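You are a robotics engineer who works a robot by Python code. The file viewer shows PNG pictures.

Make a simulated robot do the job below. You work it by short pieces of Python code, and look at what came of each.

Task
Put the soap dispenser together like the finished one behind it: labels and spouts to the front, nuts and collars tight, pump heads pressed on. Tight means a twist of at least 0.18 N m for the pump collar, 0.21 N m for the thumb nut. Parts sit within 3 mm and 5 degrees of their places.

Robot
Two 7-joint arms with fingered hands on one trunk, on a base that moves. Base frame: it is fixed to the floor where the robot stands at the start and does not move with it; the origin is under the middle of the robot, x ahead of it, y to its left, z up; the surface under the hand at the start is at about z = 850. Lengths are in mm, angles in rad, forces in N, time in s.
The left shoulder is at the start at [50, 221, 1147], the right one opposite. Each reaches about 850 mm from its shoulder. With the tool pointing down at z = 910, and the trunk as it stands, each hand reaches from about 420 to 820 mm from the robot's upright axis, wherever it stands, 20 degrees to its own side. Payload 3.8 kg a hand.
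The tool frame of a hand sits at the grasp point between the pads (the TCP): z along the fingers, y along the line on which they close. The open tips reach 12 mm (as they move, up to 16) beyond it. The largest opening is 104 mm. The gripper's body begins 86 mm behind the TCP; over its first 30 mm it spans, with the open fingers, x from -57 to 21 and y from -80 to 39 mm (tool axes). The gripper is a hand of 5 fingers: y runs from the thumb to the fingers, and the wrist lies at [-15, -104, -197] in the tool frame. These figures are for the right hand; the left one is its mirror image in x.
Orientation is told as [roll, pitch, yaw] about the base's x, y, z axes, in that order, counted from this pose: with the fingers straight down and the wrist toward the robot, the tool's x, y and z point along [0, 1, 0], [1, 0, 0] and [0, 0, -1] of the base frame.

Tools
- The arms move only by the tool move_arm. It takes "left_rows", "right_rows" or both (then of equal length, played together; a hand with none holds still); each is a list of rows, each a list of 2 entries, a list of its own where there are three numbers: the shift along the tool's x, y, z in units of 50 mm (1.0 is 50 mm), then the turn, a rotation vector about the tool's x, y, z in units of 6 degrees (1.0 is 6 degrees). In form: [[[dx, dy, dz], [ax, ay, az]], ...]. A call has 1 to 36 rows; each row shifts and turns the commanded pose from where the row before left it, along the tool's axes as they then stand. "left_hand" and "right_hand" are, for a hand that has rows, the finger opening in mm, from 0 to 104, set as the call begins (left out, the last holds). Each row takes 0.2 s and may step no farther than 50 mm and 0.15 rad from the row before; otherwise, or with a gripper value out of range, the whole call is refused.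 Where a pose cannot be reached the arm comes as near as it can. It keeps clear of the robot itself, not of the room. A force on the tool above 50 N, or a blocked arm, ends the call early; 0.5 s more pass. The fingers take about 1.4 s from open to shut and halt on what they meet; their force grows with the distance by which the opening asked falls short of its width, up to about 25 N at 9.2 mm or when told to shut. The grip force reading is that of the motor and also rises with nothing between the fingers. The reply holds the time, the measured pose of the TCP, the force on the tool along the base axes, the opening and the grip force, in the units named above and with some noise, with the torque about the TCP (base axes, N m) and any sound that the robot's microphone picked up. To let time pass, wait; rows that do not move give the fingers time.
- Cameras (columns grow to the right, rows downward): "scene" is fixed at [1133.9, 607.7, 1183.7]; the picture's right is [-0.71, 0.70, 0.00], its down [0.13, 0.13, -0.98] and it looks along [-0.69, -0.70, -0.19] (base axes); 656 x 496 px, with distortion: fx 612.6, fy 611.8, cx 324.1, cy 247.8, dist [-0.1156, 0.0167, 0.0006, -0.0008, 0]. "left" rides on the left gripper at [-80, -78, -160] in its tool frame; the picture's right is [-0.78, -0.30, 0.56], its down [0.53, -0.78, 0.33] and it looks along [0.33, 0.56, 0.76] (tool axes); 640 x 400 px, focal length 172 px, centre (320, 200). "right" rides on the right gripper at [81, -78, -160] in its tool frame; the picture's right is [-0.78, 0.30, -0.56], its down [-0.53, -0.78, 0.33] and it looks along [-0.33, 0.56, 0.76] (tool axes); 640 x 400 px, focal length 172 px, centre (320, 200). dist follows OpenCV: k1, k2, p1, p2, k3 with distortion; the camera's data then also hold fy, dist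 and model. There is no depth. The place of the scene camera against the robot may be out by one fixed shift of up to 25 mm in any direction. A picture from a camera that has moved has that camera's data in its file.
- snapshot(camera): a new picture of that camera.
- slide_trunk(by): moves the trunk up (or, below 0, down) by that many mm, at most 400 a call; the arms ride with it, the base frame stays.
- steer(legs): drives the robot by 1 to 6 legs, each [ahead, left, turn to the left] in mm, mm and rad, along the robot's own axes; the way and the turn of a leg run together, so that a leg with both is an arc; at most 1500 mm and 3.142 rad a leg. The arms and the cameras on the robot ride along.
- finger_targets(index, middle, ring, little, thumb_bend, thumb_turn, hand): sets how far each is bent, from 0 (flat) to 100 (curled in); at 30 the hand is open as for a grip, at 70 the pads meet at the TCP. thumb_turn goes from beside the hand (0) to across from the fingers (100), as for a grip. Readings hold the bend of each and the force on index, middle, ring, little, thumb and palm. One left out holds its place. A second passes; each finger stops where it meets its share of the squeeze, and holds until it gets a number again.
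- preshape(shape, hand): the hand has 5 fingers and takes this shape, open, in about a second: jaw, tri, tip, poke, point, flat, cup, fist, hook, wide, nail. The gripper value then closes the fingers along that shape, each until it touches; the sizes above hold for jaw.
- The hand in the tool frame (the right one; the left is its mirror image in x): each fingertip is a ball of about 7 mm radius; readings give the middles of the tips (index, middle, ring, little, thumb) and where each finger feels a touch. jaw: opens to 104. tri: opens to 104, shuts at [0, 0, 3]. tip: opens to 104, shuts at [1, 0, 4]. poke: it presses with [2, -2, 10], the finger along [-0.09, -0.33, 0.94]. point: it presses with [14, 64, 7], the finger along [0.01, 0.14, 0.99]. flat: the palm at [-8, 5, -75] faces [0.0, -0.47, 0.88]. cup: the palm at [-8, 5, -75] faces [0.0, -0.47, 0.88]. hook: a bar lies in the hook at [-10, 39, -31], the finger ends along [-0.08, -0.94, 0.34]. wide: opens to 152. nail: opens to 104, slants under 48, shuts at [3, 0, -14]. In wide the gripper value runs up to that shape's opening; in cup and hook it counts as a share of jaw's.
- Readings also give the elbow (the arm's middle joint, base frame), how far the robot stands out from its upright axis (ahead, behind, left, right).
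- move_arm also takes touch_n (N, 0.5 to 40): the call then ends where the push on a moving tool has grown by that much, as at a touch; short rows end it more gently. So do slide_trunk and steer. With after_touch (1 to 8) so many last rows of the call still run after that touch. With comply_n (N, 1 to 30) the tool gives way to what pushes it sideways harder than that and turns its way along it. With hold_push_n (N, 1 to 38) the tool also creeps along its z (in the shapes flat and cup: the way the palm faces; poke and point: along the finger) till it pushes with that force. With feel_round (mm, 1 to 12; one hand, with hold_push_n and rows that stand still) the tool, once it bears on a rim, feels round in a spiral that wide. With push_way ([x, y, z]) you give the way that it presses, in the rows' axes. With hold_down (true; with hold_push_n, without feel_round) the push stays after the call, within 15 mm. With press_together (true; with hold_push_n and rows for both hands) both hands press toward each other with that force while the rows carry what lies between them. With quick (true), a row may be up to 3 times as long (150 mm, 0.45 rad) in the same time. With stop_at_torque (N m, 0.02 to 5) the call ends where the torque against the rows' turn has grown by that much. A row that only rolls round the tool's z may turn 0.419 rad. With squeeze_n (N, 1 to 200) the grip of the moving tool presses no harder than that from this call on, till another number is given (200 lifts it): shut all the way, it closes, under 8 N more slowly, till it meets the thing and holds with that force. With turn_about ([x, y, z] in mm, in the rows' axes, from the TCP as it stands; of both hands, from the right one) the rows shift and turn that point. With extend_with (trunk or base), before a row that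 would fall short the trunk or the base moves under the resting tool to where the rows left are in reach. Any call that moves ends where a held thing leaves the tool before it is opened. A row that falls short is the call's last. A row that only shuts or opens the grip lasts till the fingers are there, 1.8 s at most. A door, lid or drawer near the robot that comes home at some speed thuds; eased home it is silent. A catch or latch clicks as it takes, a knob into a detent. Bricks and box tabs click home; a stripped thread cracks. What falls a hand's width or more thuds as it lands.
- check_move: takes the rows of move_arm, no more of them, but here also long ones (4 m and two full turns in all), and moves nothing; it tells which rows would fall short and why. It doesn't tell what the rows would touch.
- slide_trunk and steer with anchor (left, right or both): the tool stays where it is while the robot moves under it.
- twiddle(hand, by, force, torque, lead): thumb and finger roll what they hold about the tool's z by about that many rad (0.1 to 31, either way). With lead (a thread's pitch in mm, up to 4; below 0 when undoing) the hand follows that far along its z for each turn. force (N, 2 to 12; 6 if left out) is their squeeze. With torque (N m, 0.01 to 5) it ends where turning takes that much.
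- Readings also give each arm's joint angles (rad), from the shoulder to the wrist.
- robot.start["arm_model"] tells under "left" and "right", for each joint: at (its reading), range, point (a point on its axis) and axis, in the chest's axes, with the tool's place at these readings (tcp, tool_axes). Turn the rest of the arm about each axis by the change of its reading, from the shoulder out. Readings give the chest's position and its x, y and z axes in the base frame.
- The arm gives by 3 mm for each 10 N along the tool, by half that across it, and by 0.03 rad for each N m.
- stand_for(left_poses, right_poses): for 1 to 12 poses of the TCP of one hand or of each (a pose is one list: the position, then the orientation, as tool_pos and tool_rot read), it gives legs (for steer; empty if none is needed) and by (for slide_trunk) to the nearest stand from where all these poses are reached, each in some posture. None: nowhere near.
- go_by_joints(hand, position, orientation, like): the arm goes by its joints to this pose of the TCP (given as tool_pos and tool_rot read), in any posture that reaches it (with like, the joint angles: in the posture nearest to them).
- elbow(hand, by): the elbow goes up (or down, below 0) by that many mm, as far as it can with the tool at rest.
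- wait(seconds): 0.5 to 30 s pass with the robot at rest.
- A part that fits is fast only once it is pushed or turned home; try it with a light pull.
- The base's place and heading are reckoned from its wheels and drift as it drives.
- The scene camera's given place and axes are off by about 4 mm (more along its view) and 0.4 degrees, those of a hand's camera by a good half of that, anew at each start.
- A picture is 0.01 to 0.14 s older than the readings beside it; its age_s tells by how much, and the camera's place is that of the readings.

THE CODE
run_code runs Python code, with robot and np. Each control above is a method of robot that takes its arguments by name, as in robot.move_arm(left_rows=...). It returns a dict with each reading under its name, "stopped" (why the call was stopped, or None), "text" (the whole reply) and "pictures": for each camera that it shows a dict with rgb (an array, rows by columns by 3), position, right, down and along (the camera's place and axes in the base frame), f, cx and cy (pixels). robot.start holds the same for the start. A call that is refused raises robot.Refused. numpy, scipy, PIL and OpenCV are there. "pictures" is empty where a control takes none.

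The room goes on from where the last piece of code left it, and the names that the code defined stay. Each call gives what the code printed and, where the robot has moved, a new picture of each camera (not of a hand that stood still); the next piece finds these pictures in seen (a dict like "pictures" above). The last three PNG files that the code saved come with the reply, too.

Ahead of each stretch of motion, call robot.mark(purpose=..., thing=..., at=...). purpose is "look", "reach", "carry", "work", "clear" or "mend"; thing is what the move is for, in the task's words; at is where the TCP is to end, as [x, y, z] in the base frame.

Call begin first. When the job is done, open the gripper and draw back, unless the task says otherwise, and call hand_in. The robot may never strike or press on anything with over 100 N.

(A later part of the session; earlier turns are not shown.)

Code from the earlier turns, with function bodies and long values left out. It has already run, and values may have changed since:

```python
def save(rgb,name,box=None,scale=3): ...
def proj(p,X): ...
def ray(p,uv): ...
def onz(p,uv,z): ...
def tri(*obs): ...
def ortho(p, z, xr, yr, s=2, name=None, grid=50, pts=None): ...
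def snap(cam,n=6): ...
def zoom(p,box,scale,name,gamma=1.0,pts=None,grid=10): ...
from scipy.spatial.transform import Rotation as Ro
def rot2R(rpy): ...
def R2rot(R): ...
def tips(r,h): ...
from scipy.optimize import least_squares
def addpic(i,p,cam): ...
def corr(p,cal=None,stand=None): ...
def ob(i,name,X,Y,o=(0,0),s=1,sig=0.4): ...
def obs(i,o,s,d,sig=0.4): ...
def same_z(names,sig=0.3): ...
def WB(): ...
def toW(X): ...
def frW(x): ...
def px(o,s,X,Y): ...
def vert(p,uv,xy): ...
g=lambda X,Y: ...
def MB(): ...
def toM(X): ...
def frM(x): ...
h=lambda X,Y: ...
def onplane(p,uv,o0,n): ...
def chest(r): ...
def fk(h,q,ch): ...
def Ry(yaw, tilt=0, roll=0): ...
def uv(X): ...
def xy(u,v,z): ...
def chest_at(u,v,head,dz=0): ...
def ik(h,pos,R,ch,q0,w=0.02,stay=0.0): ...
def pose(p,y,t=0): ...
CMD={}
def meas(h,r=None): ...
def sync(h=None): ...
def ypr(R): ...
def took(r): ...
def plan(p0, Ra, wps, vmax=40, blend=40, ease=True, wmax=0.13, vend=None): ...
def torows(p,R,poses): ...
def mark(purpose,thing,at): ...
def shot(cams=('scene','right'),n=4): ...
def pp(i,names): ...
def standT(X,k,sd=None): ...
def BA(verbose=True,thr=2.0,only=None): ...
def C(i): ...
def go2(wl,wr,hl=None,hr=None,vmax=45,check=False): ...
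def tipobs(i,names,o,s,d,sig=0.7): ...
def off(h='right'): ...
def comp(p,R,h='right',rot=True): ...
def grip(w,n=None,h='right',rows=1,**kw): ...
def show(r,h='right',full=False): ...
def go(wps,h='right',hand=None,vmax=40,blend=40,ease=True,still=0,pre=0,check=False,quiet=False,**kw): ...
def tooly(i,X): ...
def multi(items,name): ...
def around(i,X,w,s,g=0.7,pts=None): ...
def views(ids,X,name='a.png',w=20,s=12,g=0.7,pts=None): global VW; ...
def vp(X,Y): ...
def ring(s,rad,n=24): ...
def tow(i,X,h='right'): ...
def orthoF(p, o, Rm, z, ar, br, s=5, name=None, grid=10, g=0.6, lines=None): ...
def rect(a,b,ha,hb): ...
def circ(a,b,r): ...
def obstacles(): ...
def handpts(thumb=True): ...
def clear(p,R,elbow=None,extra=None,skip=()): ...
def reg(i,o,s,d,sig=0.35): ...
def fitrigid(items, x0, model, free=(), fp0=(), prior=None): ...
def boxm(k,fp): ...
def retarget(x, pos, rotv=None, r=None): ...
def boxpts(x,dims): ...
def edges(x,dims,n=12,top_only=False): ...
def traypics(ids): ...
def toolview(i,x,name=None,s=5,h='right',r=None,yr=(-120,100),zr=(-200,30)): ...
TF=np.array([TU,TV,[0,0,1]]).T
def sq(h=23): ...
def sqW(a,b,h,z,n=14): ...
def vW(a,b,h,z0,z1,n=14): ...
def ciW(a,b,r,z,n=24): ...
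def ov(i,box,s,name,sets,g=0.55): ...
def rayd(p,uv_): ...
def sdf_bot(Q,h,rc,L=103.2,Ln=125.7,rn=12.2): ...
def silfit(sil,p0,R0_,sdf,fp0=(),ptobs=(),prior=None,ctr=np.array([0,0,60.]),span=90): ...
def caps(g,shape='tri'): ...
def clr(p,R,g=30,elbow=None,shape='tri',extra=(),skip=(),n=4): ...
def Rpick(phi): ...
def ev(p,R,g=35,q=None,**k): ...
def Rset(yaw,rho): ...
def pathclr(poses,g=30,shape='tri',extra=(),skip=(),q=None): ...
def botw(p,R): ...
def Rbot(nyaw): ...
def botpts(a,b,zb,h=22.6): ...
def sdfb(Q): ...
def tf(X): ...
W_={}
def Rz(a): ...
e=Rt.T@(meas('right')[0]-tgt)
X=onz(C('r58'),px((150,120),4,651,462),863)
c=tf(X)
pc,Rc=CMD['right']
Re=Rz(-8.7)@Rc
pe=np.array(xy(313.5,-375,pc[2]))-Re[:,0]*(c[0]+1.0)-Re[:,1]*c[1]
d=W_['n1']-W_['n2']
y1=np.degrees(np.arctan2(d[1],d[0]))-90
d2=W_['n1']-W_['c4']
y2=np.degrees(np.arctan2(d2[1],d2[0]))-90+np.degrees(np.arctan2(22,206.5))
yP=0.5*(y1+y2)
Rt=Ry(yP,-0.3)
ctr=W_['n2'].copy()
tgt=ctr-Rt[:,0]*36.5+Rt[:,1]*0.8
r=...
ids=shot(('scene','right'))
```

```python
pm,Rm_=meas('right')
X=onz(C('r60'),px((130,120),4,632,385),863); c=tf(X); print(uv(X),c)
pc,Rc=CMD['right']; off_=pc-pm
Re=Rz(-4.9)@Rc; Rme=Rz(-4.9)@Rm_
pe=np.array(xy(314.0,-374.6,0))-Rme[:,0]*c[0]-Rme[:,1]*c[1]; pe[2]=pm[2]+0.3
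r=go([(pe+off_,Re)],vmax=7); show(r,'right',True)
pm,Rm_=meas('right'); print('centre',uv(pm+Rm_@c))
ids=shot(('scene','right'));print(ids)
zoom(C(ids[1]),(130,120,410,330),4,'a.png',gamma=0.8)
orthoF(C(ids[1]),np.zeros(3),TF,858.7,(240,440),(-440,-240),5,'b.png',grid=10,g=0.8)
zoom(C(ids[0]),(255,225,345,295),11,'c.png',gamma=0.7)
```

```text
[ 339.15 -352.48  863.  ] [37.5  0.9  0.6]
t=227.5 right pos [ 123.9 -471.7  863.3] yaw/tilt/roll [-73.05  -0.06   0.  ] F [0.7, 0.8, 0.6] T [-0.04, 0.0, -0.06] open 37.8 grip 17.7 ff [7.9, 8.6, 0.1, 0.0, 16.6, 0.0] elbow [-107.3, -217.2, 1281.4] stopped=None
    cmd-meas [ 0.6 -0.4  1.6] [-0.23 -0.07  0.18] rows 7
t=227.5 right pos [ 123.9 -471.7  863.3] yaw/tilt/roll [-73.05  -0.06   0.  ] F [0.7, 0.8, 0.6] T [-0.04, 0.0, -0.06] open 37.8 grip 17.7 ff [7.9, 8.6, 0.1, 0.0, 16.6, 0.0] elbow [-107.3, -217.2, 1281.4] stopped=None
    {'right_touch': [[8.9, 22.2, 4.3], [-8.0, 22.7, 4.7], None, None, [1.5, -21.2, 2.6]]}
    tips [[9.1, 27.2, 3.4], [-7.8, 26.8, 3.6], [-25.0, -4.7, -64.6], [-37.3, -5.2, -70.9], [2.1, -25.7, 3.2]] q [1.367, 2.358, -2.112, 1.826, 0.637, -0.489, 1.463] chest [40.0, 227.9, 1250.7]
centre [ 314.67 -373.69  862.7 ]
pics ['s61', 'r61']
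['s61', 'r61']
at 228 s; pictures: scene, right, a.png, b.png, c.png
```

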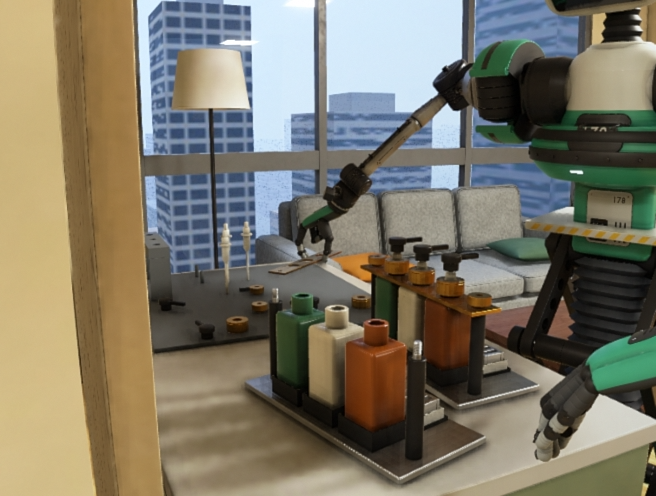

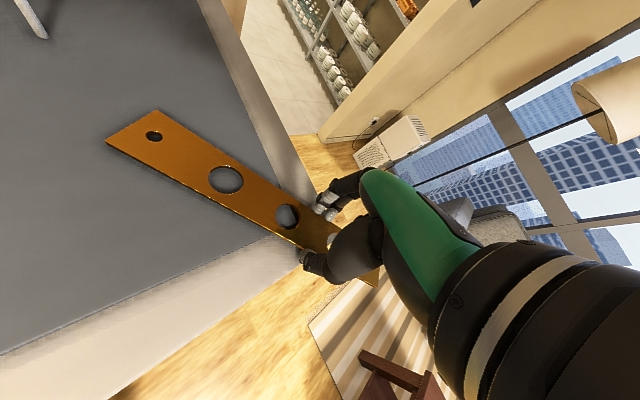

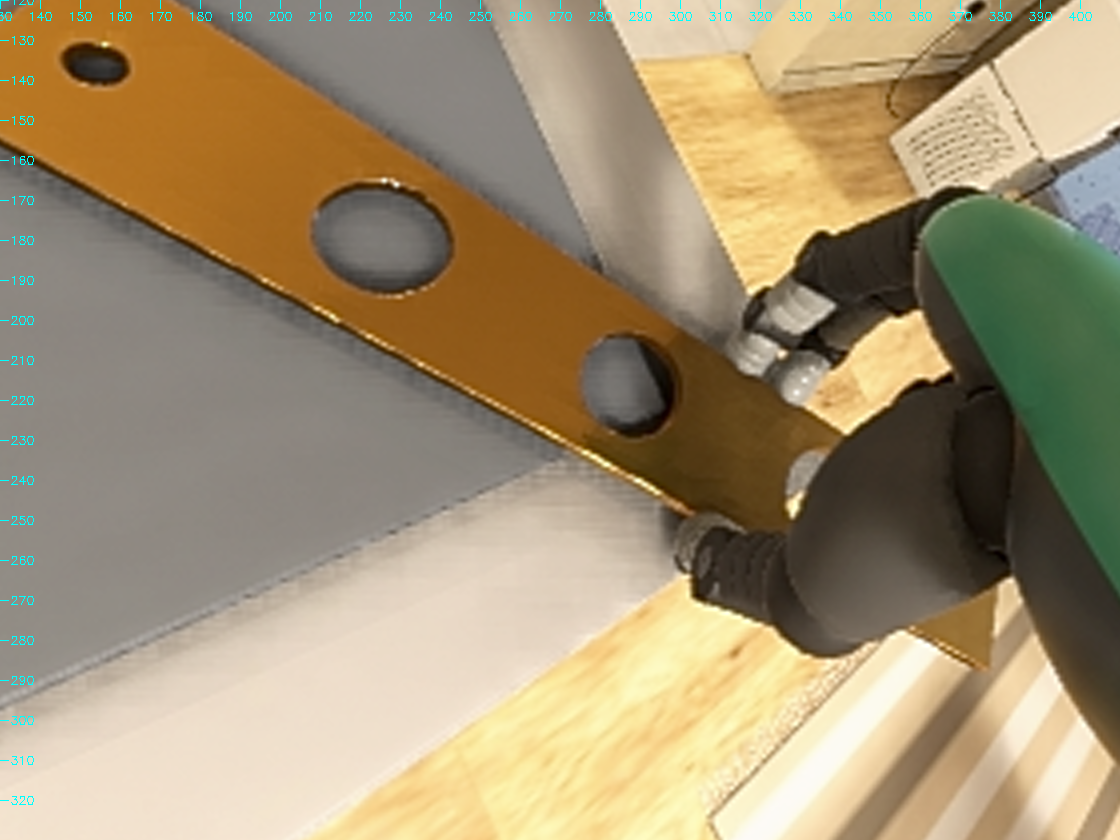

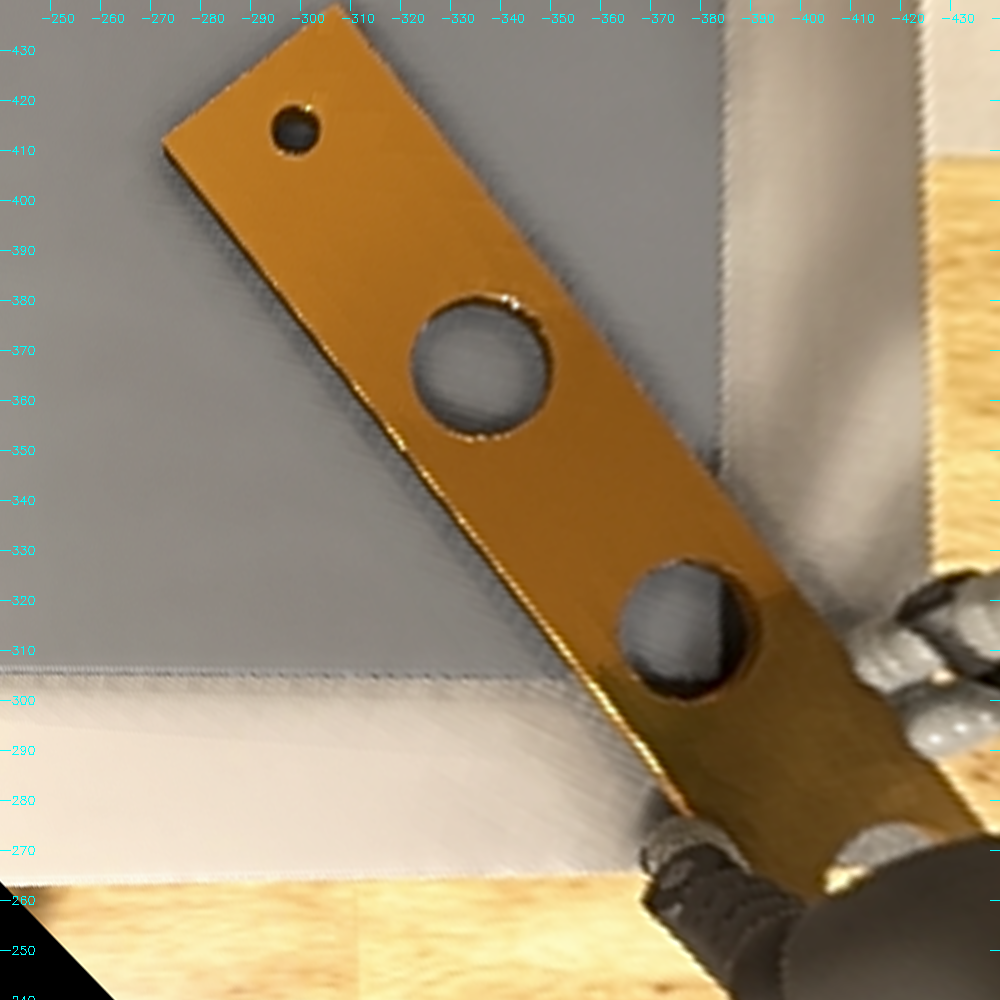

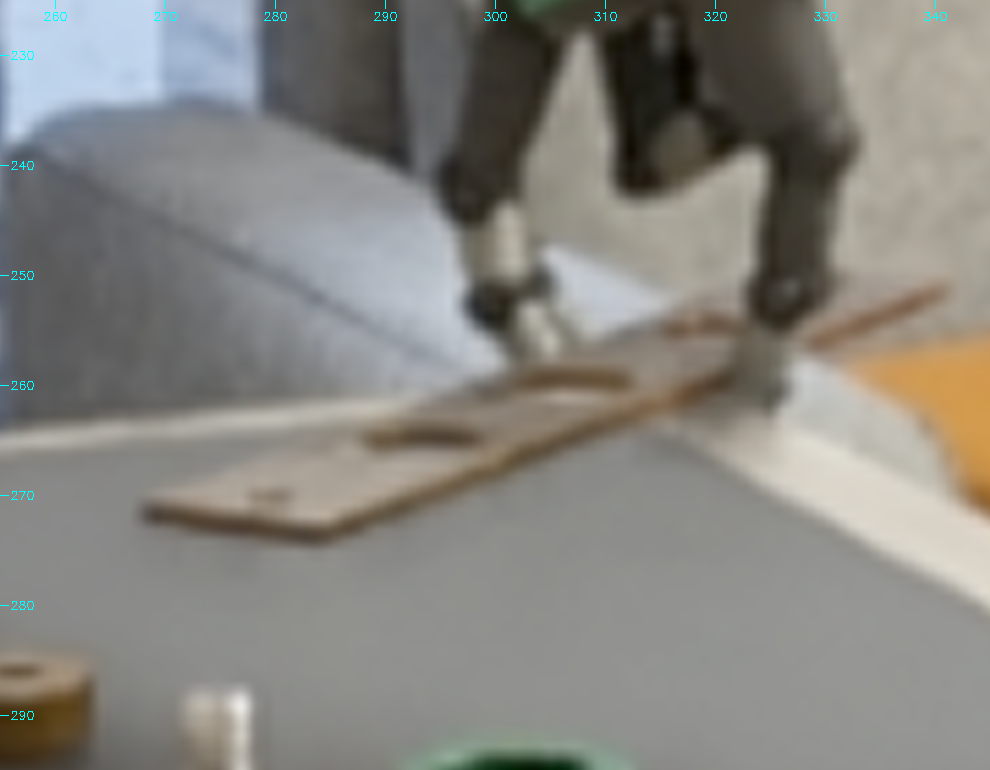

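```python
pm,Rm_=meas('right')
X=onz(C('r61'),px((130,120),4,629,385),863); c=tf(X); print(uv(X),c)
pc,Rc=CMD['right']; off_=pc-pm
tgt=pm+Rm_[:,0]*(c[0]-1.3)+Rm_[:,1]*0.2; tgt[2]=864.5
r=go([(tgt+[0.5,0,1.0],Rc)],hand=54,pre=2,vmax=9,touch_n=4)
e=Rm_.T@(meas('right')[0]-tgt); print(e)
ids=shot(('scene','right'));print(ids)
zoom(C(ids[1]),(130,120,410,330),4,'a.png',gamma=0.8)
zoom(C(ids[0]),(255,225,345,295),11,'c.png',gamma=0.7)
```

```text
[ 313.44 -374.29  863.  ] [36.2  0.6  0.3]
t=230.6 right pos [ 157.8 -459.1  865.6] yaw/tilt/roll [-72.82   0.     0.  ] F [-0.7, -0.1, -0.5] T [0.02, -0.06, 0.0] open 54.0 grip 0.0 ff [0.0, 0.1, 0.0, 0.0, 0.0, 0.0] elbow [-98.3, -228.0, 1276.3] stopped=None
    cmd-meas [ 0.  -2.6 -0.1] [-0.29 -0.09 -0.05] rows 8
[ 1.2  -2.37 -1.1 ]
pics ['s62', 'r62']
['s62', 'r62']
at 231 s; pictures: scene, right, a.png, c.png
```

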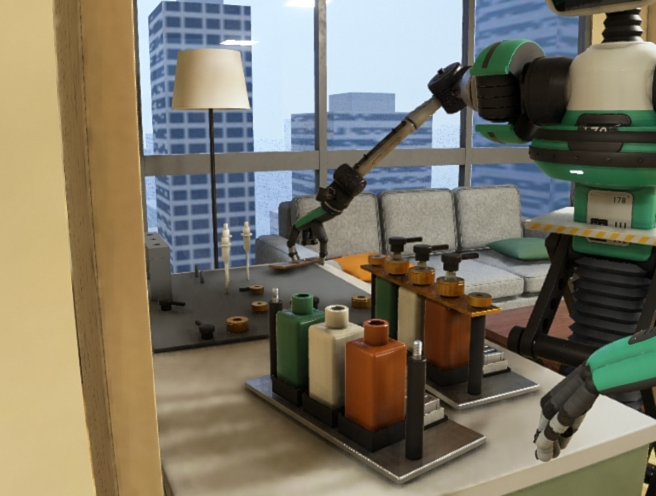

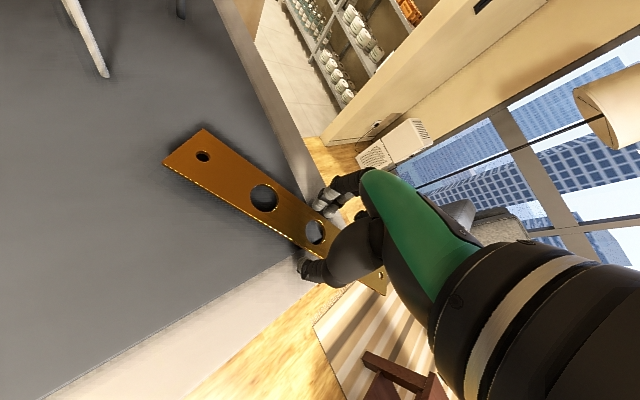

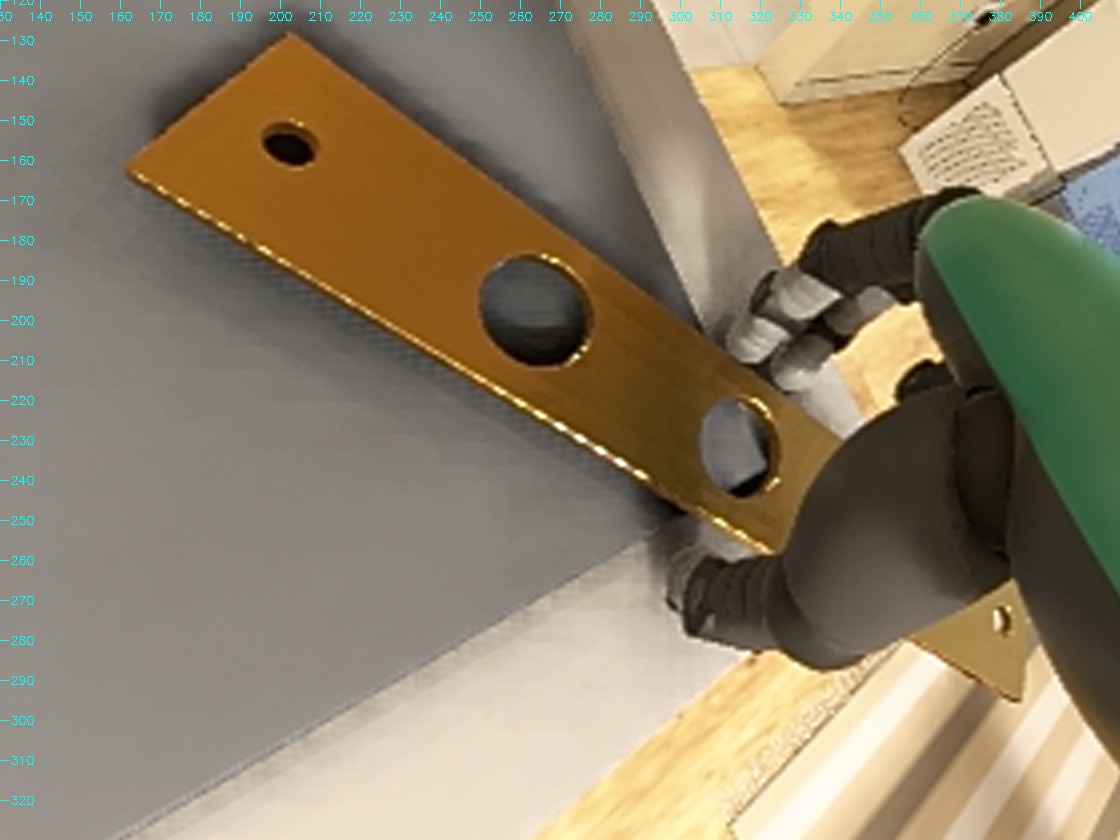

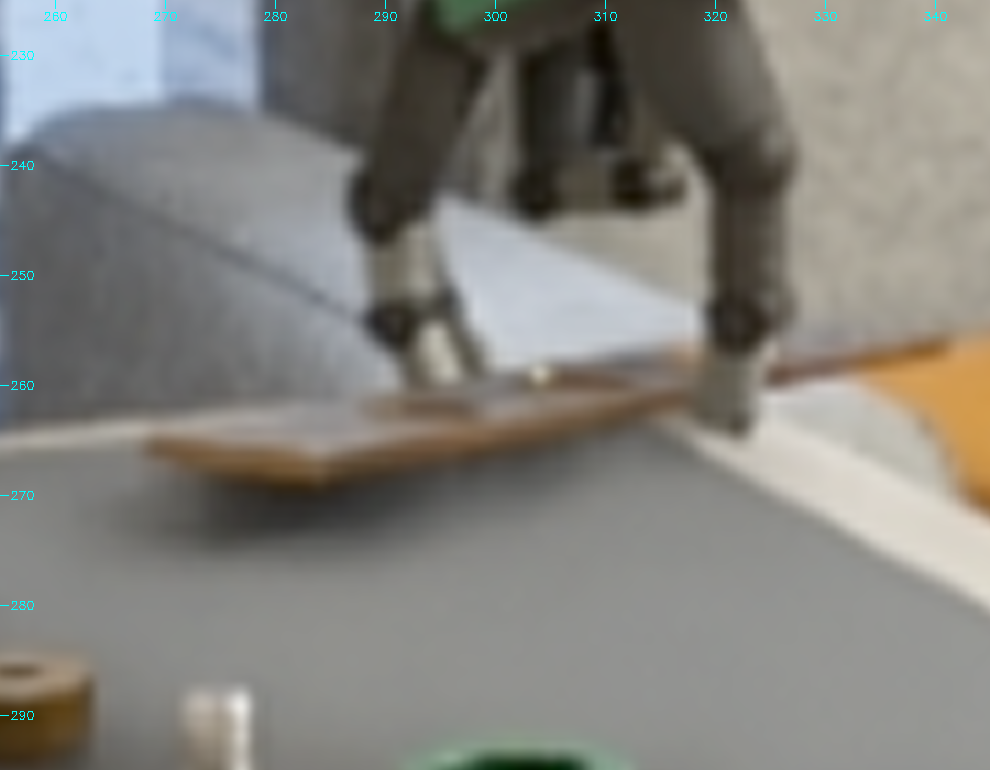

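```python
PM={'h1':(125,0,0),'n1':(66,0,0),'n2':(0,0,0),'n3':(-66,0,0),'h2':(-125,0,0),'c1':(140.3,22,0),'c2':(140.3,-22,0),'c3':(-140.3,22,0),'c4':(-140.3,-22,0)}
def pfit(obs,p0,R0_,M=PM,w=None):
    def f(x):
        Rx=Ro.from_rotvec(x[3:]).as_matrix()@R0_; out=[]
        for i,o_,s_,d in obs:
            for k,P_ in d.items(): out+=list(proj(C(i),p0+x[:3]+Rx@np.array(M[k]))-np.array(px(o_,s_,*P_)))
        return np.array(out)
    x=least_squares(f,np.zeros(6),x_scale=[1,1,1,.01,.01,.01]).x
    print('res',f(x).round(1))
    return p0+x[:3],Ro.from_rotvec(x[3:]).as_matrix()@R0_
pm,Rm_=meas('right')
pL,RL=pfit([('r62',(130,120),4,{'h1':(291,143),'n1':(535,310),'n2':(738,446),'h2':(1003,620),'c1':(291,31),'c2':(123,165),'c4':(1019,700)}),('s62',(255,225),11,{'c1':(143,437),'c2':(325,460),'c4':(950,342)})],pm,Rm_)
print(uv(pL),tf(pL),np.degrees(Ro.from_matrix(Rm_.T@RL).as_rotvec()))
for k in PM: print(k,uv(pL+RL@np.array(PM[k])).round(1))
```

```text
res [ 0.2  0.2  0.8 -0.2  0.6 -0.3 -0.6 -0.2 -0.3 -0.3 -0.4  0.1  0.2  0.6 -0.   0.6 -0.1  0.4  0.   0.3]
[ 312.6  -375.32  861.04] [-1.2  3.1  4.6] [0.24 5.69 0.06]
h1 [ 410.5 -298.6  873.4]
n1 [ 364.3 -334.8  867.6]
n2 [ 312.6 -375.3  861. ]
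n3 [ 260.9 -415.8  854.5]
h2 [ 214.7 -452.   848.6]
c1 [ 436.1 -306.5  874.9]
c2 [ 408.9 -271.9  875. ]
c3 [ 216.3 -478.7  847. ]
c4 [ 189.2 -444.1  847.2]
at 231 s; pictures: none, as the robot has not moved
```

```python
pc,Rc=CMD['right']; off_=pc-pm
tgt=pL-RL[:,2]*2.2-RL[:,0]*0.4+RL[:,1]*0.0; print(tgt,tf(tgt))
Rcm=(Rc@Rm_.T)@RL
r=go([(tgt+off_*[1,0.6,1]+[0,0,0.3],Rcm)],vmax=2,touch_n=3)
p1,R1=meas('right'); e=RL.T@(p1-tgt); print(e,np.degrees(Ro.from_matrix(RL.T@R1).as_rotvec()))
if abs(e[0])<1.6 and abs(e[1])<2.2 and -1.2<e[2]<2:
    r=grip(0,20,rows=5)
ids=shot(('scene','right'));print(ids)
zoom(C(ids[1]),(130,120,410,330),4,'a.png',gamma=0.8)
zoom(C(ids[0]),(255,225,345,295),11,'c.png',gamma=0.7)
```

```text
[ 156.93 -462.6   863.19] [-1.9  3.1  2.4]
t=232.3 right pos [ 156.  -461.6  862.6] yaw/tilt/roll [-72.99  -0.06   5.44] F [0.2, 0.3, 0.5] T [-0.02, -0.01, -0.02] open 54.4 grip 0.1 ff [0.0, 0.6, 0.1, 0.0, 0.0, 0.0] elbow [-104.9, -219.4, 1275.9] stopped=stopped in row 4 (right hand): the force on the tool changed by as much as was asked; the commanded pose now lies on the row's line, as far along as the tool got
    cmd-meas [ 1.3 -1.7  1.5] [-0.74  2.06  0.08] rows 4
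[-0.65 -1.23  0.53] [-0.31 -0.25  0.09]
t=234.4 right pos [ 155.9 -461.5  862.1] yaw/tilt/roll [-72.94   0.     5.21] F [-0.3, -0.8, 1.8] T [-0.04, 0.01, -0.01] open 36.5 grip 20.0 ff [10.1, 10.4, 0.0, 0.0, 18.7, 0.1] elbow [-104.9, -219.4, 1275.9] stopped=None
    {'right_mean force': [-0.02, -0.5, 0.96], 'right_touch': [[8.6, 21.3, 3.9], [-9.1, 21.3, 4.1], None, None, [0.4, -23.4, 2.8]]}
    tips [[7.5, 24.4, 4.4], [-7.9, 25.4, 3.0], [-24.6, -5.4, -64.7], [-36.0, -7.0, -69.2], [0.7, -28.3, 2.8]] q [1.414, 2.339, -2.119, 1.833, 0.641, -0.466, 1.506] chest [39.9, 228.1, 1250.7]
pics ['s63', 'r63']
['s63', 'r63']
at 234 s; pictures: scene, right, a.png, c.png
```

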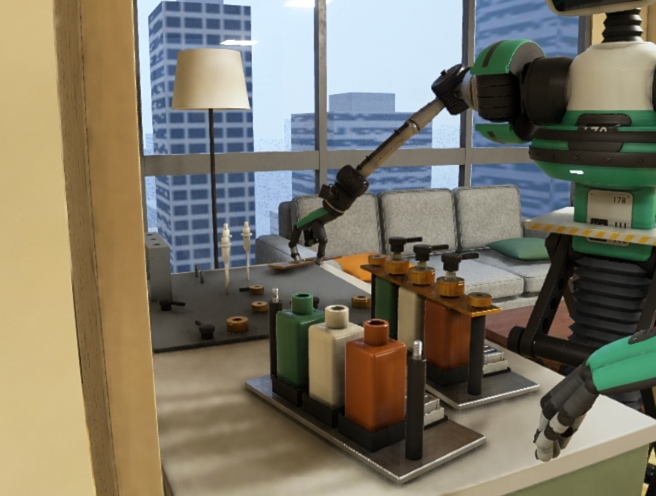

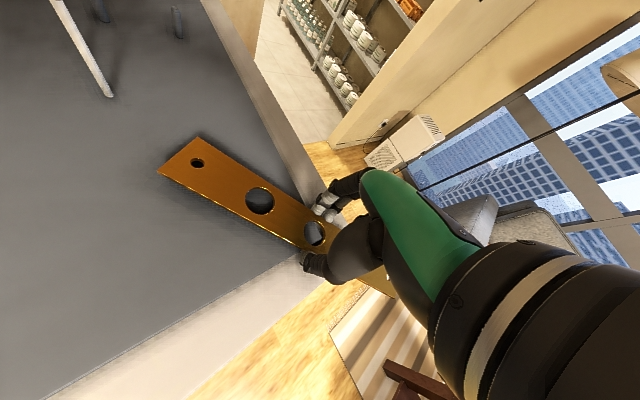

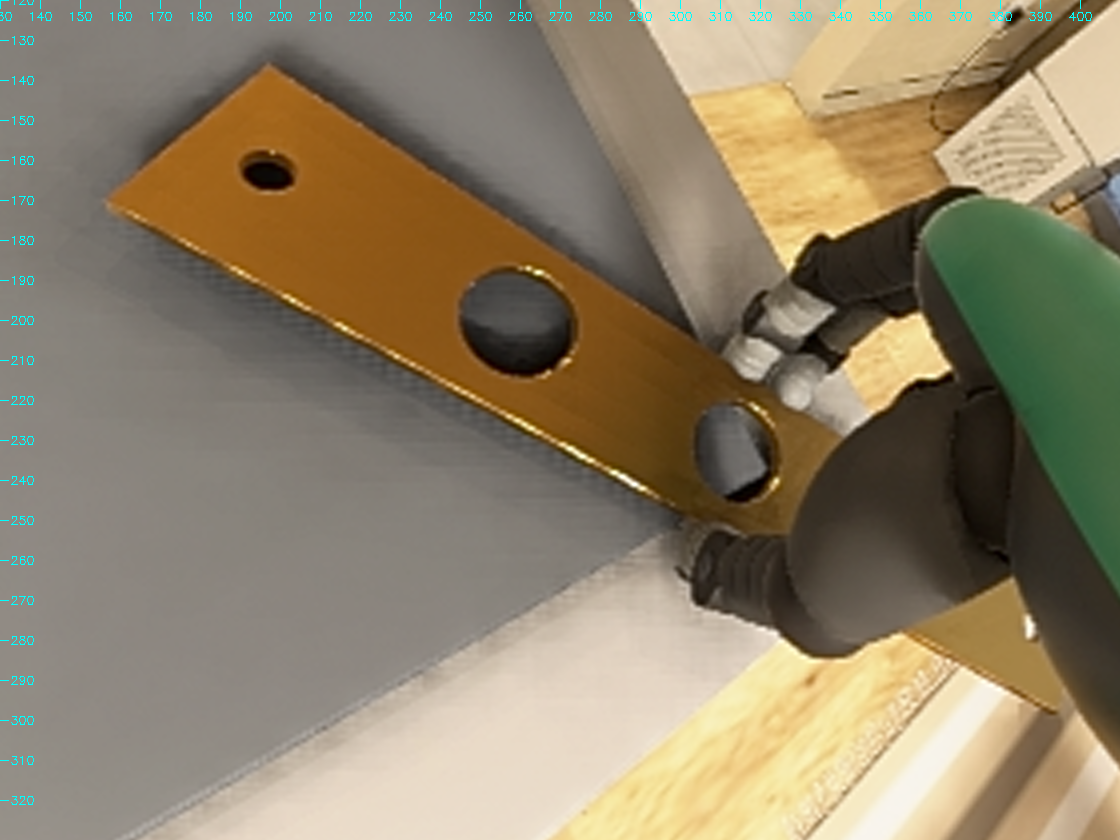

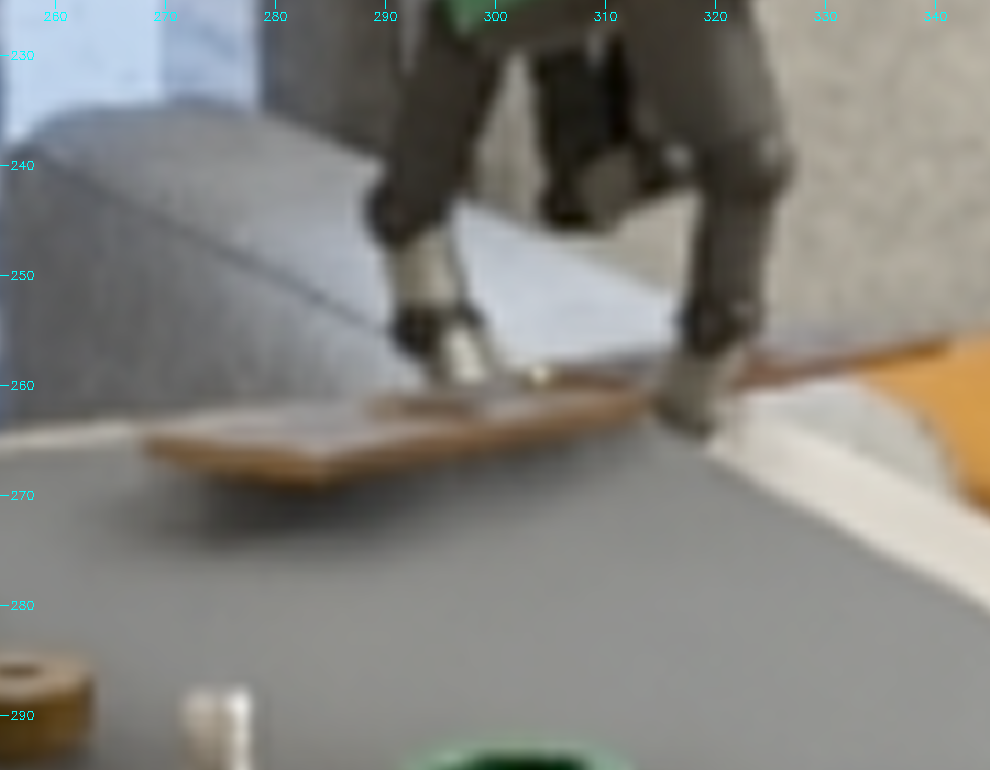

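```python
mark('carry','top plate',frW(np.array([0.3,0,111])))
pc,Rc=CMD['right']
R1=Ry(-68,0,1.5); R2=Ry(-50)
wps=[(pc+[0,0,22],Rz(2)@Rc),(np.array(xy(350,-310,905)),R2)]
r=go(wps,vmax=14,blend=12,still=2); show(r,'right',True)
ids=shot(('scene','right'));print(ids)
zoom(C(ids[1]),(130,120,410,330),4,'a.png',gamma=0.8)
zoom(C(ids[0]),(255,215,345,295),11,'c.png',gamma=0.7)
```

```text
t=236.7 right pos [ 212.4 -415.6  906.2] yaw/tilt/roll [-50.31  -0.46   2.29] F [-0.2, 0.6, -4.4] T [-0.01, 0.0, -0.01] open 35.7 grip 20.2 ff [9.4, 8.9, 0.1, 0.0, 18.4, 0.0] elbow [-82.7, -224.4, 1323.8] stopped=None
    {'right_mean force': [0.39, 0.03, -4.38]}
    cmd-meas [ 3.4  0.9 -1.2] [-1.12  2.05  0.3 ] rows 11
t=236.7 right pos [ 212.4 -415.6  906.2] yaw/tilt/roll [-50.31  -0.46   2.29] F [-0.2, 0.6, -4.4] T [-0.01, 0.0, -0.01] open 35.7 grip 20.2 ff [9.4, 8.9, 0.1, 0.0, 18.4, 0.0] elbow [-82.7, -224.4, 1323.8] stopped=None
    {'right_mean force': [0.39, 0.03, -4.38], 'right_touch': [[7.7, 21.9, 4.6], [-7.8, 20.7, 4.2], None, None, [0.5, -23.0, 3.5]]}
    tips [[7.5, 24.4, 4.4], [-8.2, 24.0, 3.9], [-24.8, -4.1, -64.6], [-36.6, -4.8, -70.6], [0.7, -28.3, 2.8]] q [1.136, 2.321, -1.894, 1.995, 0.737, -0.328, 1.269] chest [40.3, 227.6, 1251.9]
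pics ['s64', 'r64']
['s64', 'r64']
at 237 s; pictures: scene, right, a.png, c.png
```

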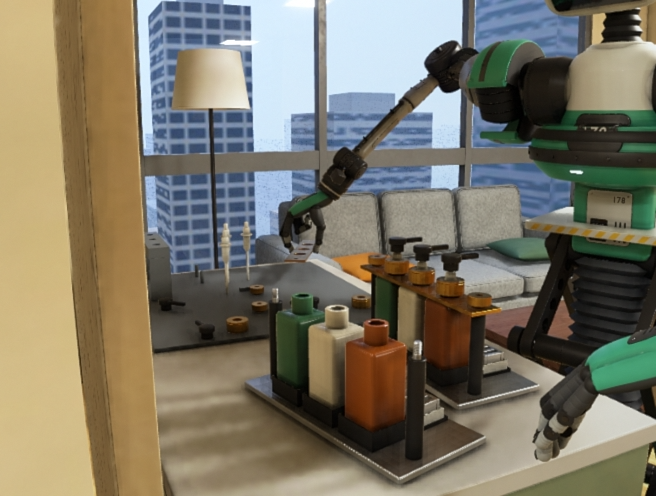

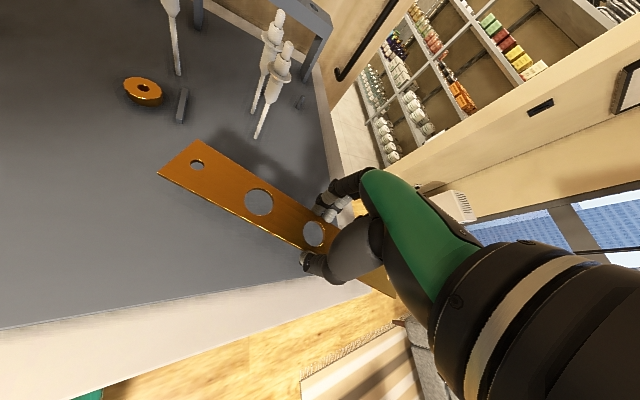

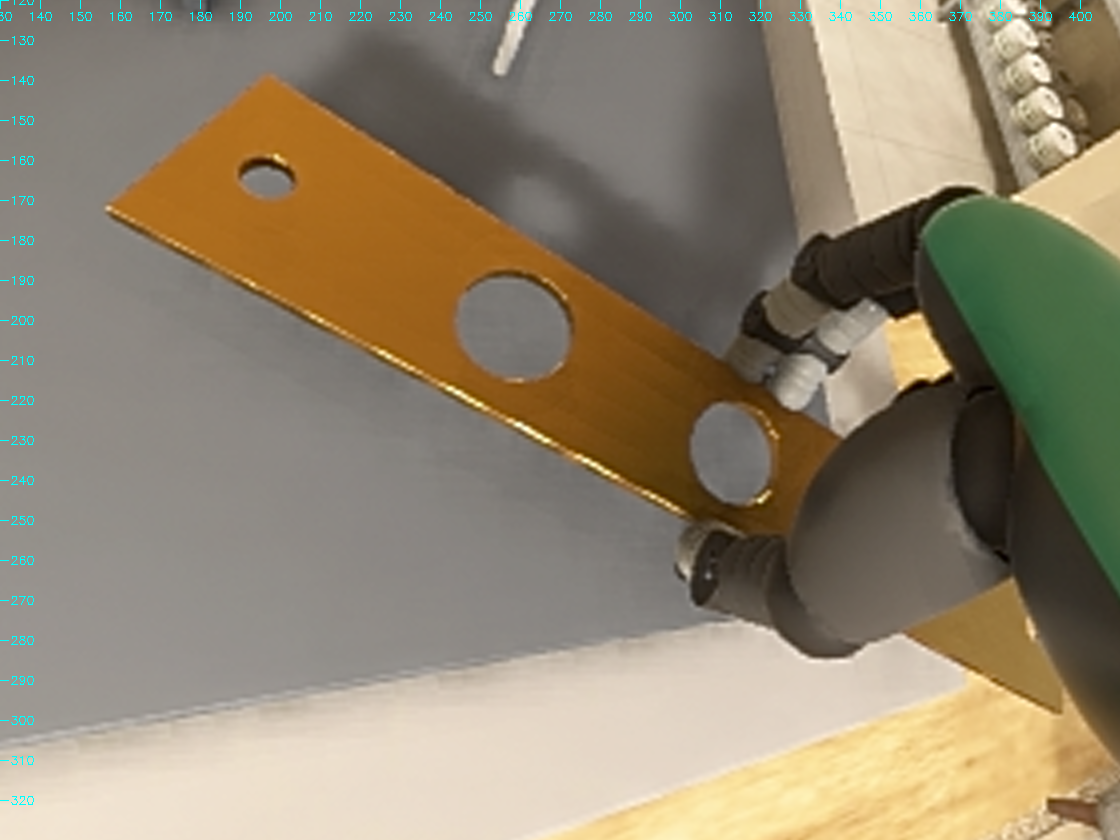

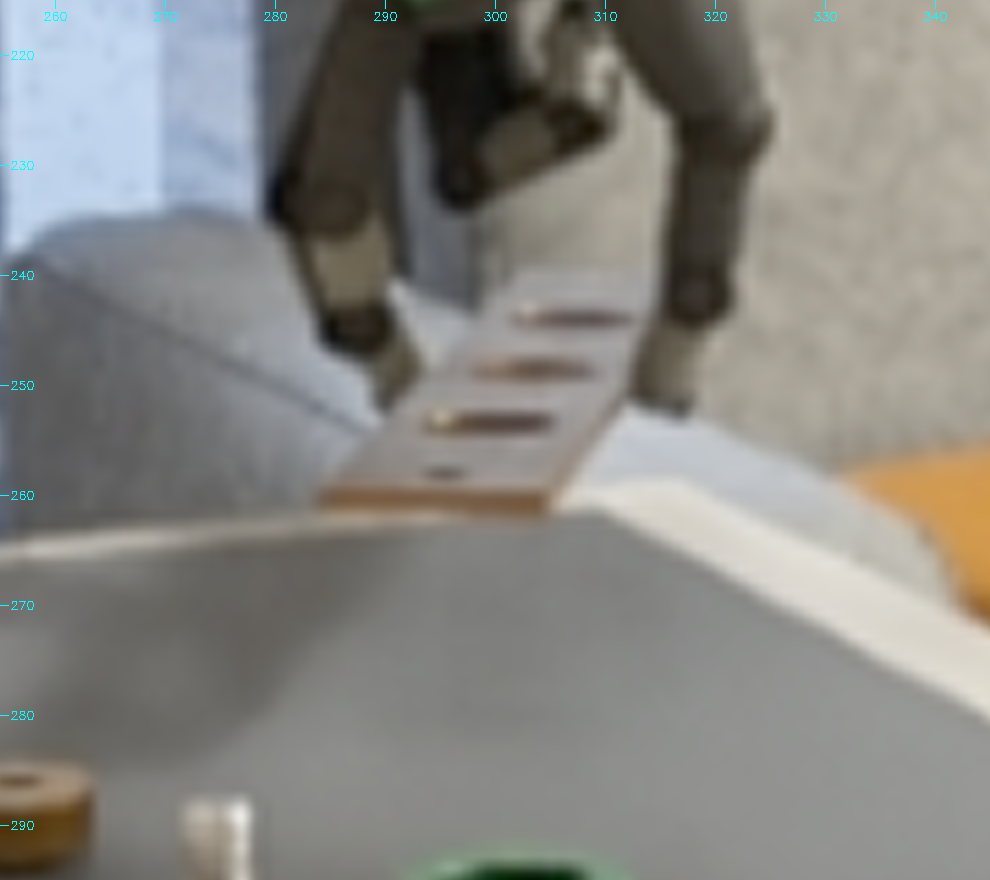

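```python
pm,Rm_=meas('right')
CMD['right']=(pm+np.array([2.0,0,0]),Rm_.copy())
pL,RL=pfit([('r64',(130,120),4,{'h1':(267,177),'n1':(514,326),'n2':(733,454),'c1':(267,73),'c2':(105,208),'c4':(1061,711)}),('s64',(255,215),11,{'c1':(318,490),'c2':(548,493),'h1':(445,472),'n1':(487,420),'n2':(532,368),'n3':(570,316)})],pm,Rm_)
pth=Rm_.T@(pL-pm); Rth=Rm_.T@RL; print(pth,np.degrees(Ro.from_matrix(Rth).as_rotvec()))
Rh=Ry(-7.03)@Rth.T
ph=frW(np.array([0.3,0,998.5-858.8]))-Rh@pth
wps=[(np.array(xy(385,-200,975)),Ry(-34)),(np.array(xy(470,-40,1055)),Ry(-20)),(np.array([650,10,1060]),Ry(-9)),(ph+[0,-10,35],Rh),(ph+[2.5,0,0.5],Rh)]
poses=go(wps,check=True,vmax=40)
PX=[((-125,0,4),(125,0,4),3)]+[((-140,s_,4),(140,s_,4),4) for s_ in(-20,20)]
pathclr(poses[:-3],27,extra=PX,skip=('mat',))
```

```text
res [ 0.2  0.3  1.  -0.5  0.8 -0.7 -0.4 -0.3 -0.4 -0.   0.1  0.6  0.2  0.1  0.2  0.1  0.2  0.6  0.2  0.6  0.1  0.6  0.3  0.9]
[ 1.48 -0.13  1.78] [ 0.54 -0.28 -0.28]
23 every row is in reach
margin 0.17 [('greenN', 46), ('creamN', 49), ('orangeN', 49), ('pump3', 52), ('post1', 53), ('post2', 62), ('green', 68)]
at 237 s; pictures: scene
```

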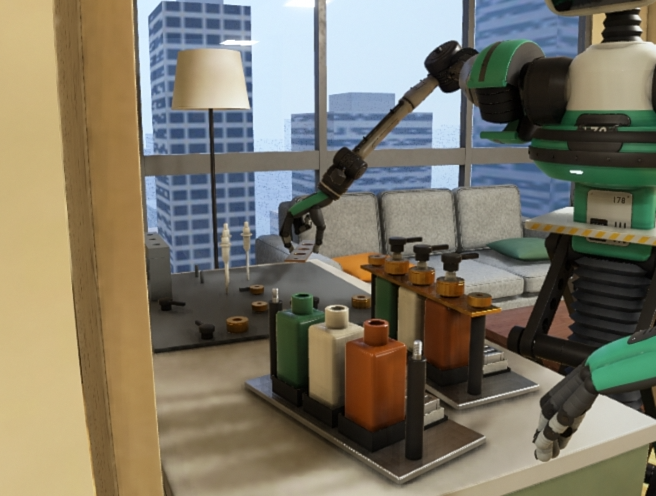

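```python
wps[-1]=(ph+[2.5,0,2.5],Rh)
r=go(wps,vmax=40); show(r,'right',True)
ids=shot(('scene','right','left'));print(ids)
zoom(C(ids[1]),(150,120,410,320),4,'a.png',gamma=0.8)
zoom(C(ids[0]),(245,255,465,385),5,'b.png',gamma=0.7)
zoom(C(ids[2]),(200,20,300,140),9,'c.png',gamma=0.7)
```

```text
t=242.4 right pos [686.6 157.4 999.2] yaw/tilt/roll [-7.28 -0.4   0.11] F [-0.8, 0.0, -4.3] T [0.02, 0.02, -0.01] open 34.3 grip 20.2 ff [9.2, 9.0, 0.0, 0.1, 18.2, 0.1] elbow [341.1, -66.5, 1138.7] stopped=None
    cmd-meas [ 1.9 -0.5  3.6] [ 0.15 -0.16 -0.03] rows 23
t=242.4 right pos [686.6 157.4 999.2] yaw/tilt/roll [-7.28 -0.4   0.11] F [-0.8, 0.0, -4.3] T [0.02, 0.02, -0.01] open 34.3 grip 20.2 ff [9.2, 9.0, 0.0, 0.1, 18.2, 0.1] elbow [341.1, -66.5, 1138.7] stopped=None
    {'right_touch': [[8.7, 21.1, 4.2], [-7.7, 21.0, 4.1], None, None, [-1.0, -22.9, 3.5]]}
    tips [[8.3, 24.3, 4.9], [-8.2, 24.0, 3.9], [-25.1, -3.9, -65.2], [-36.6, -4.8, -70.6], [-1.3, -27.8, 3.0]] q [1.175, 0.339, -1.061, 1.335, 0.545, -1.395, 0.948] chest [40.1, 227.4, 1250.8]
pics ['s65', 'r65', 'l65']
['s65', 'r65', 'l65']
at 242 s; pictures: scene, right, a.png, b.png, c.png
```

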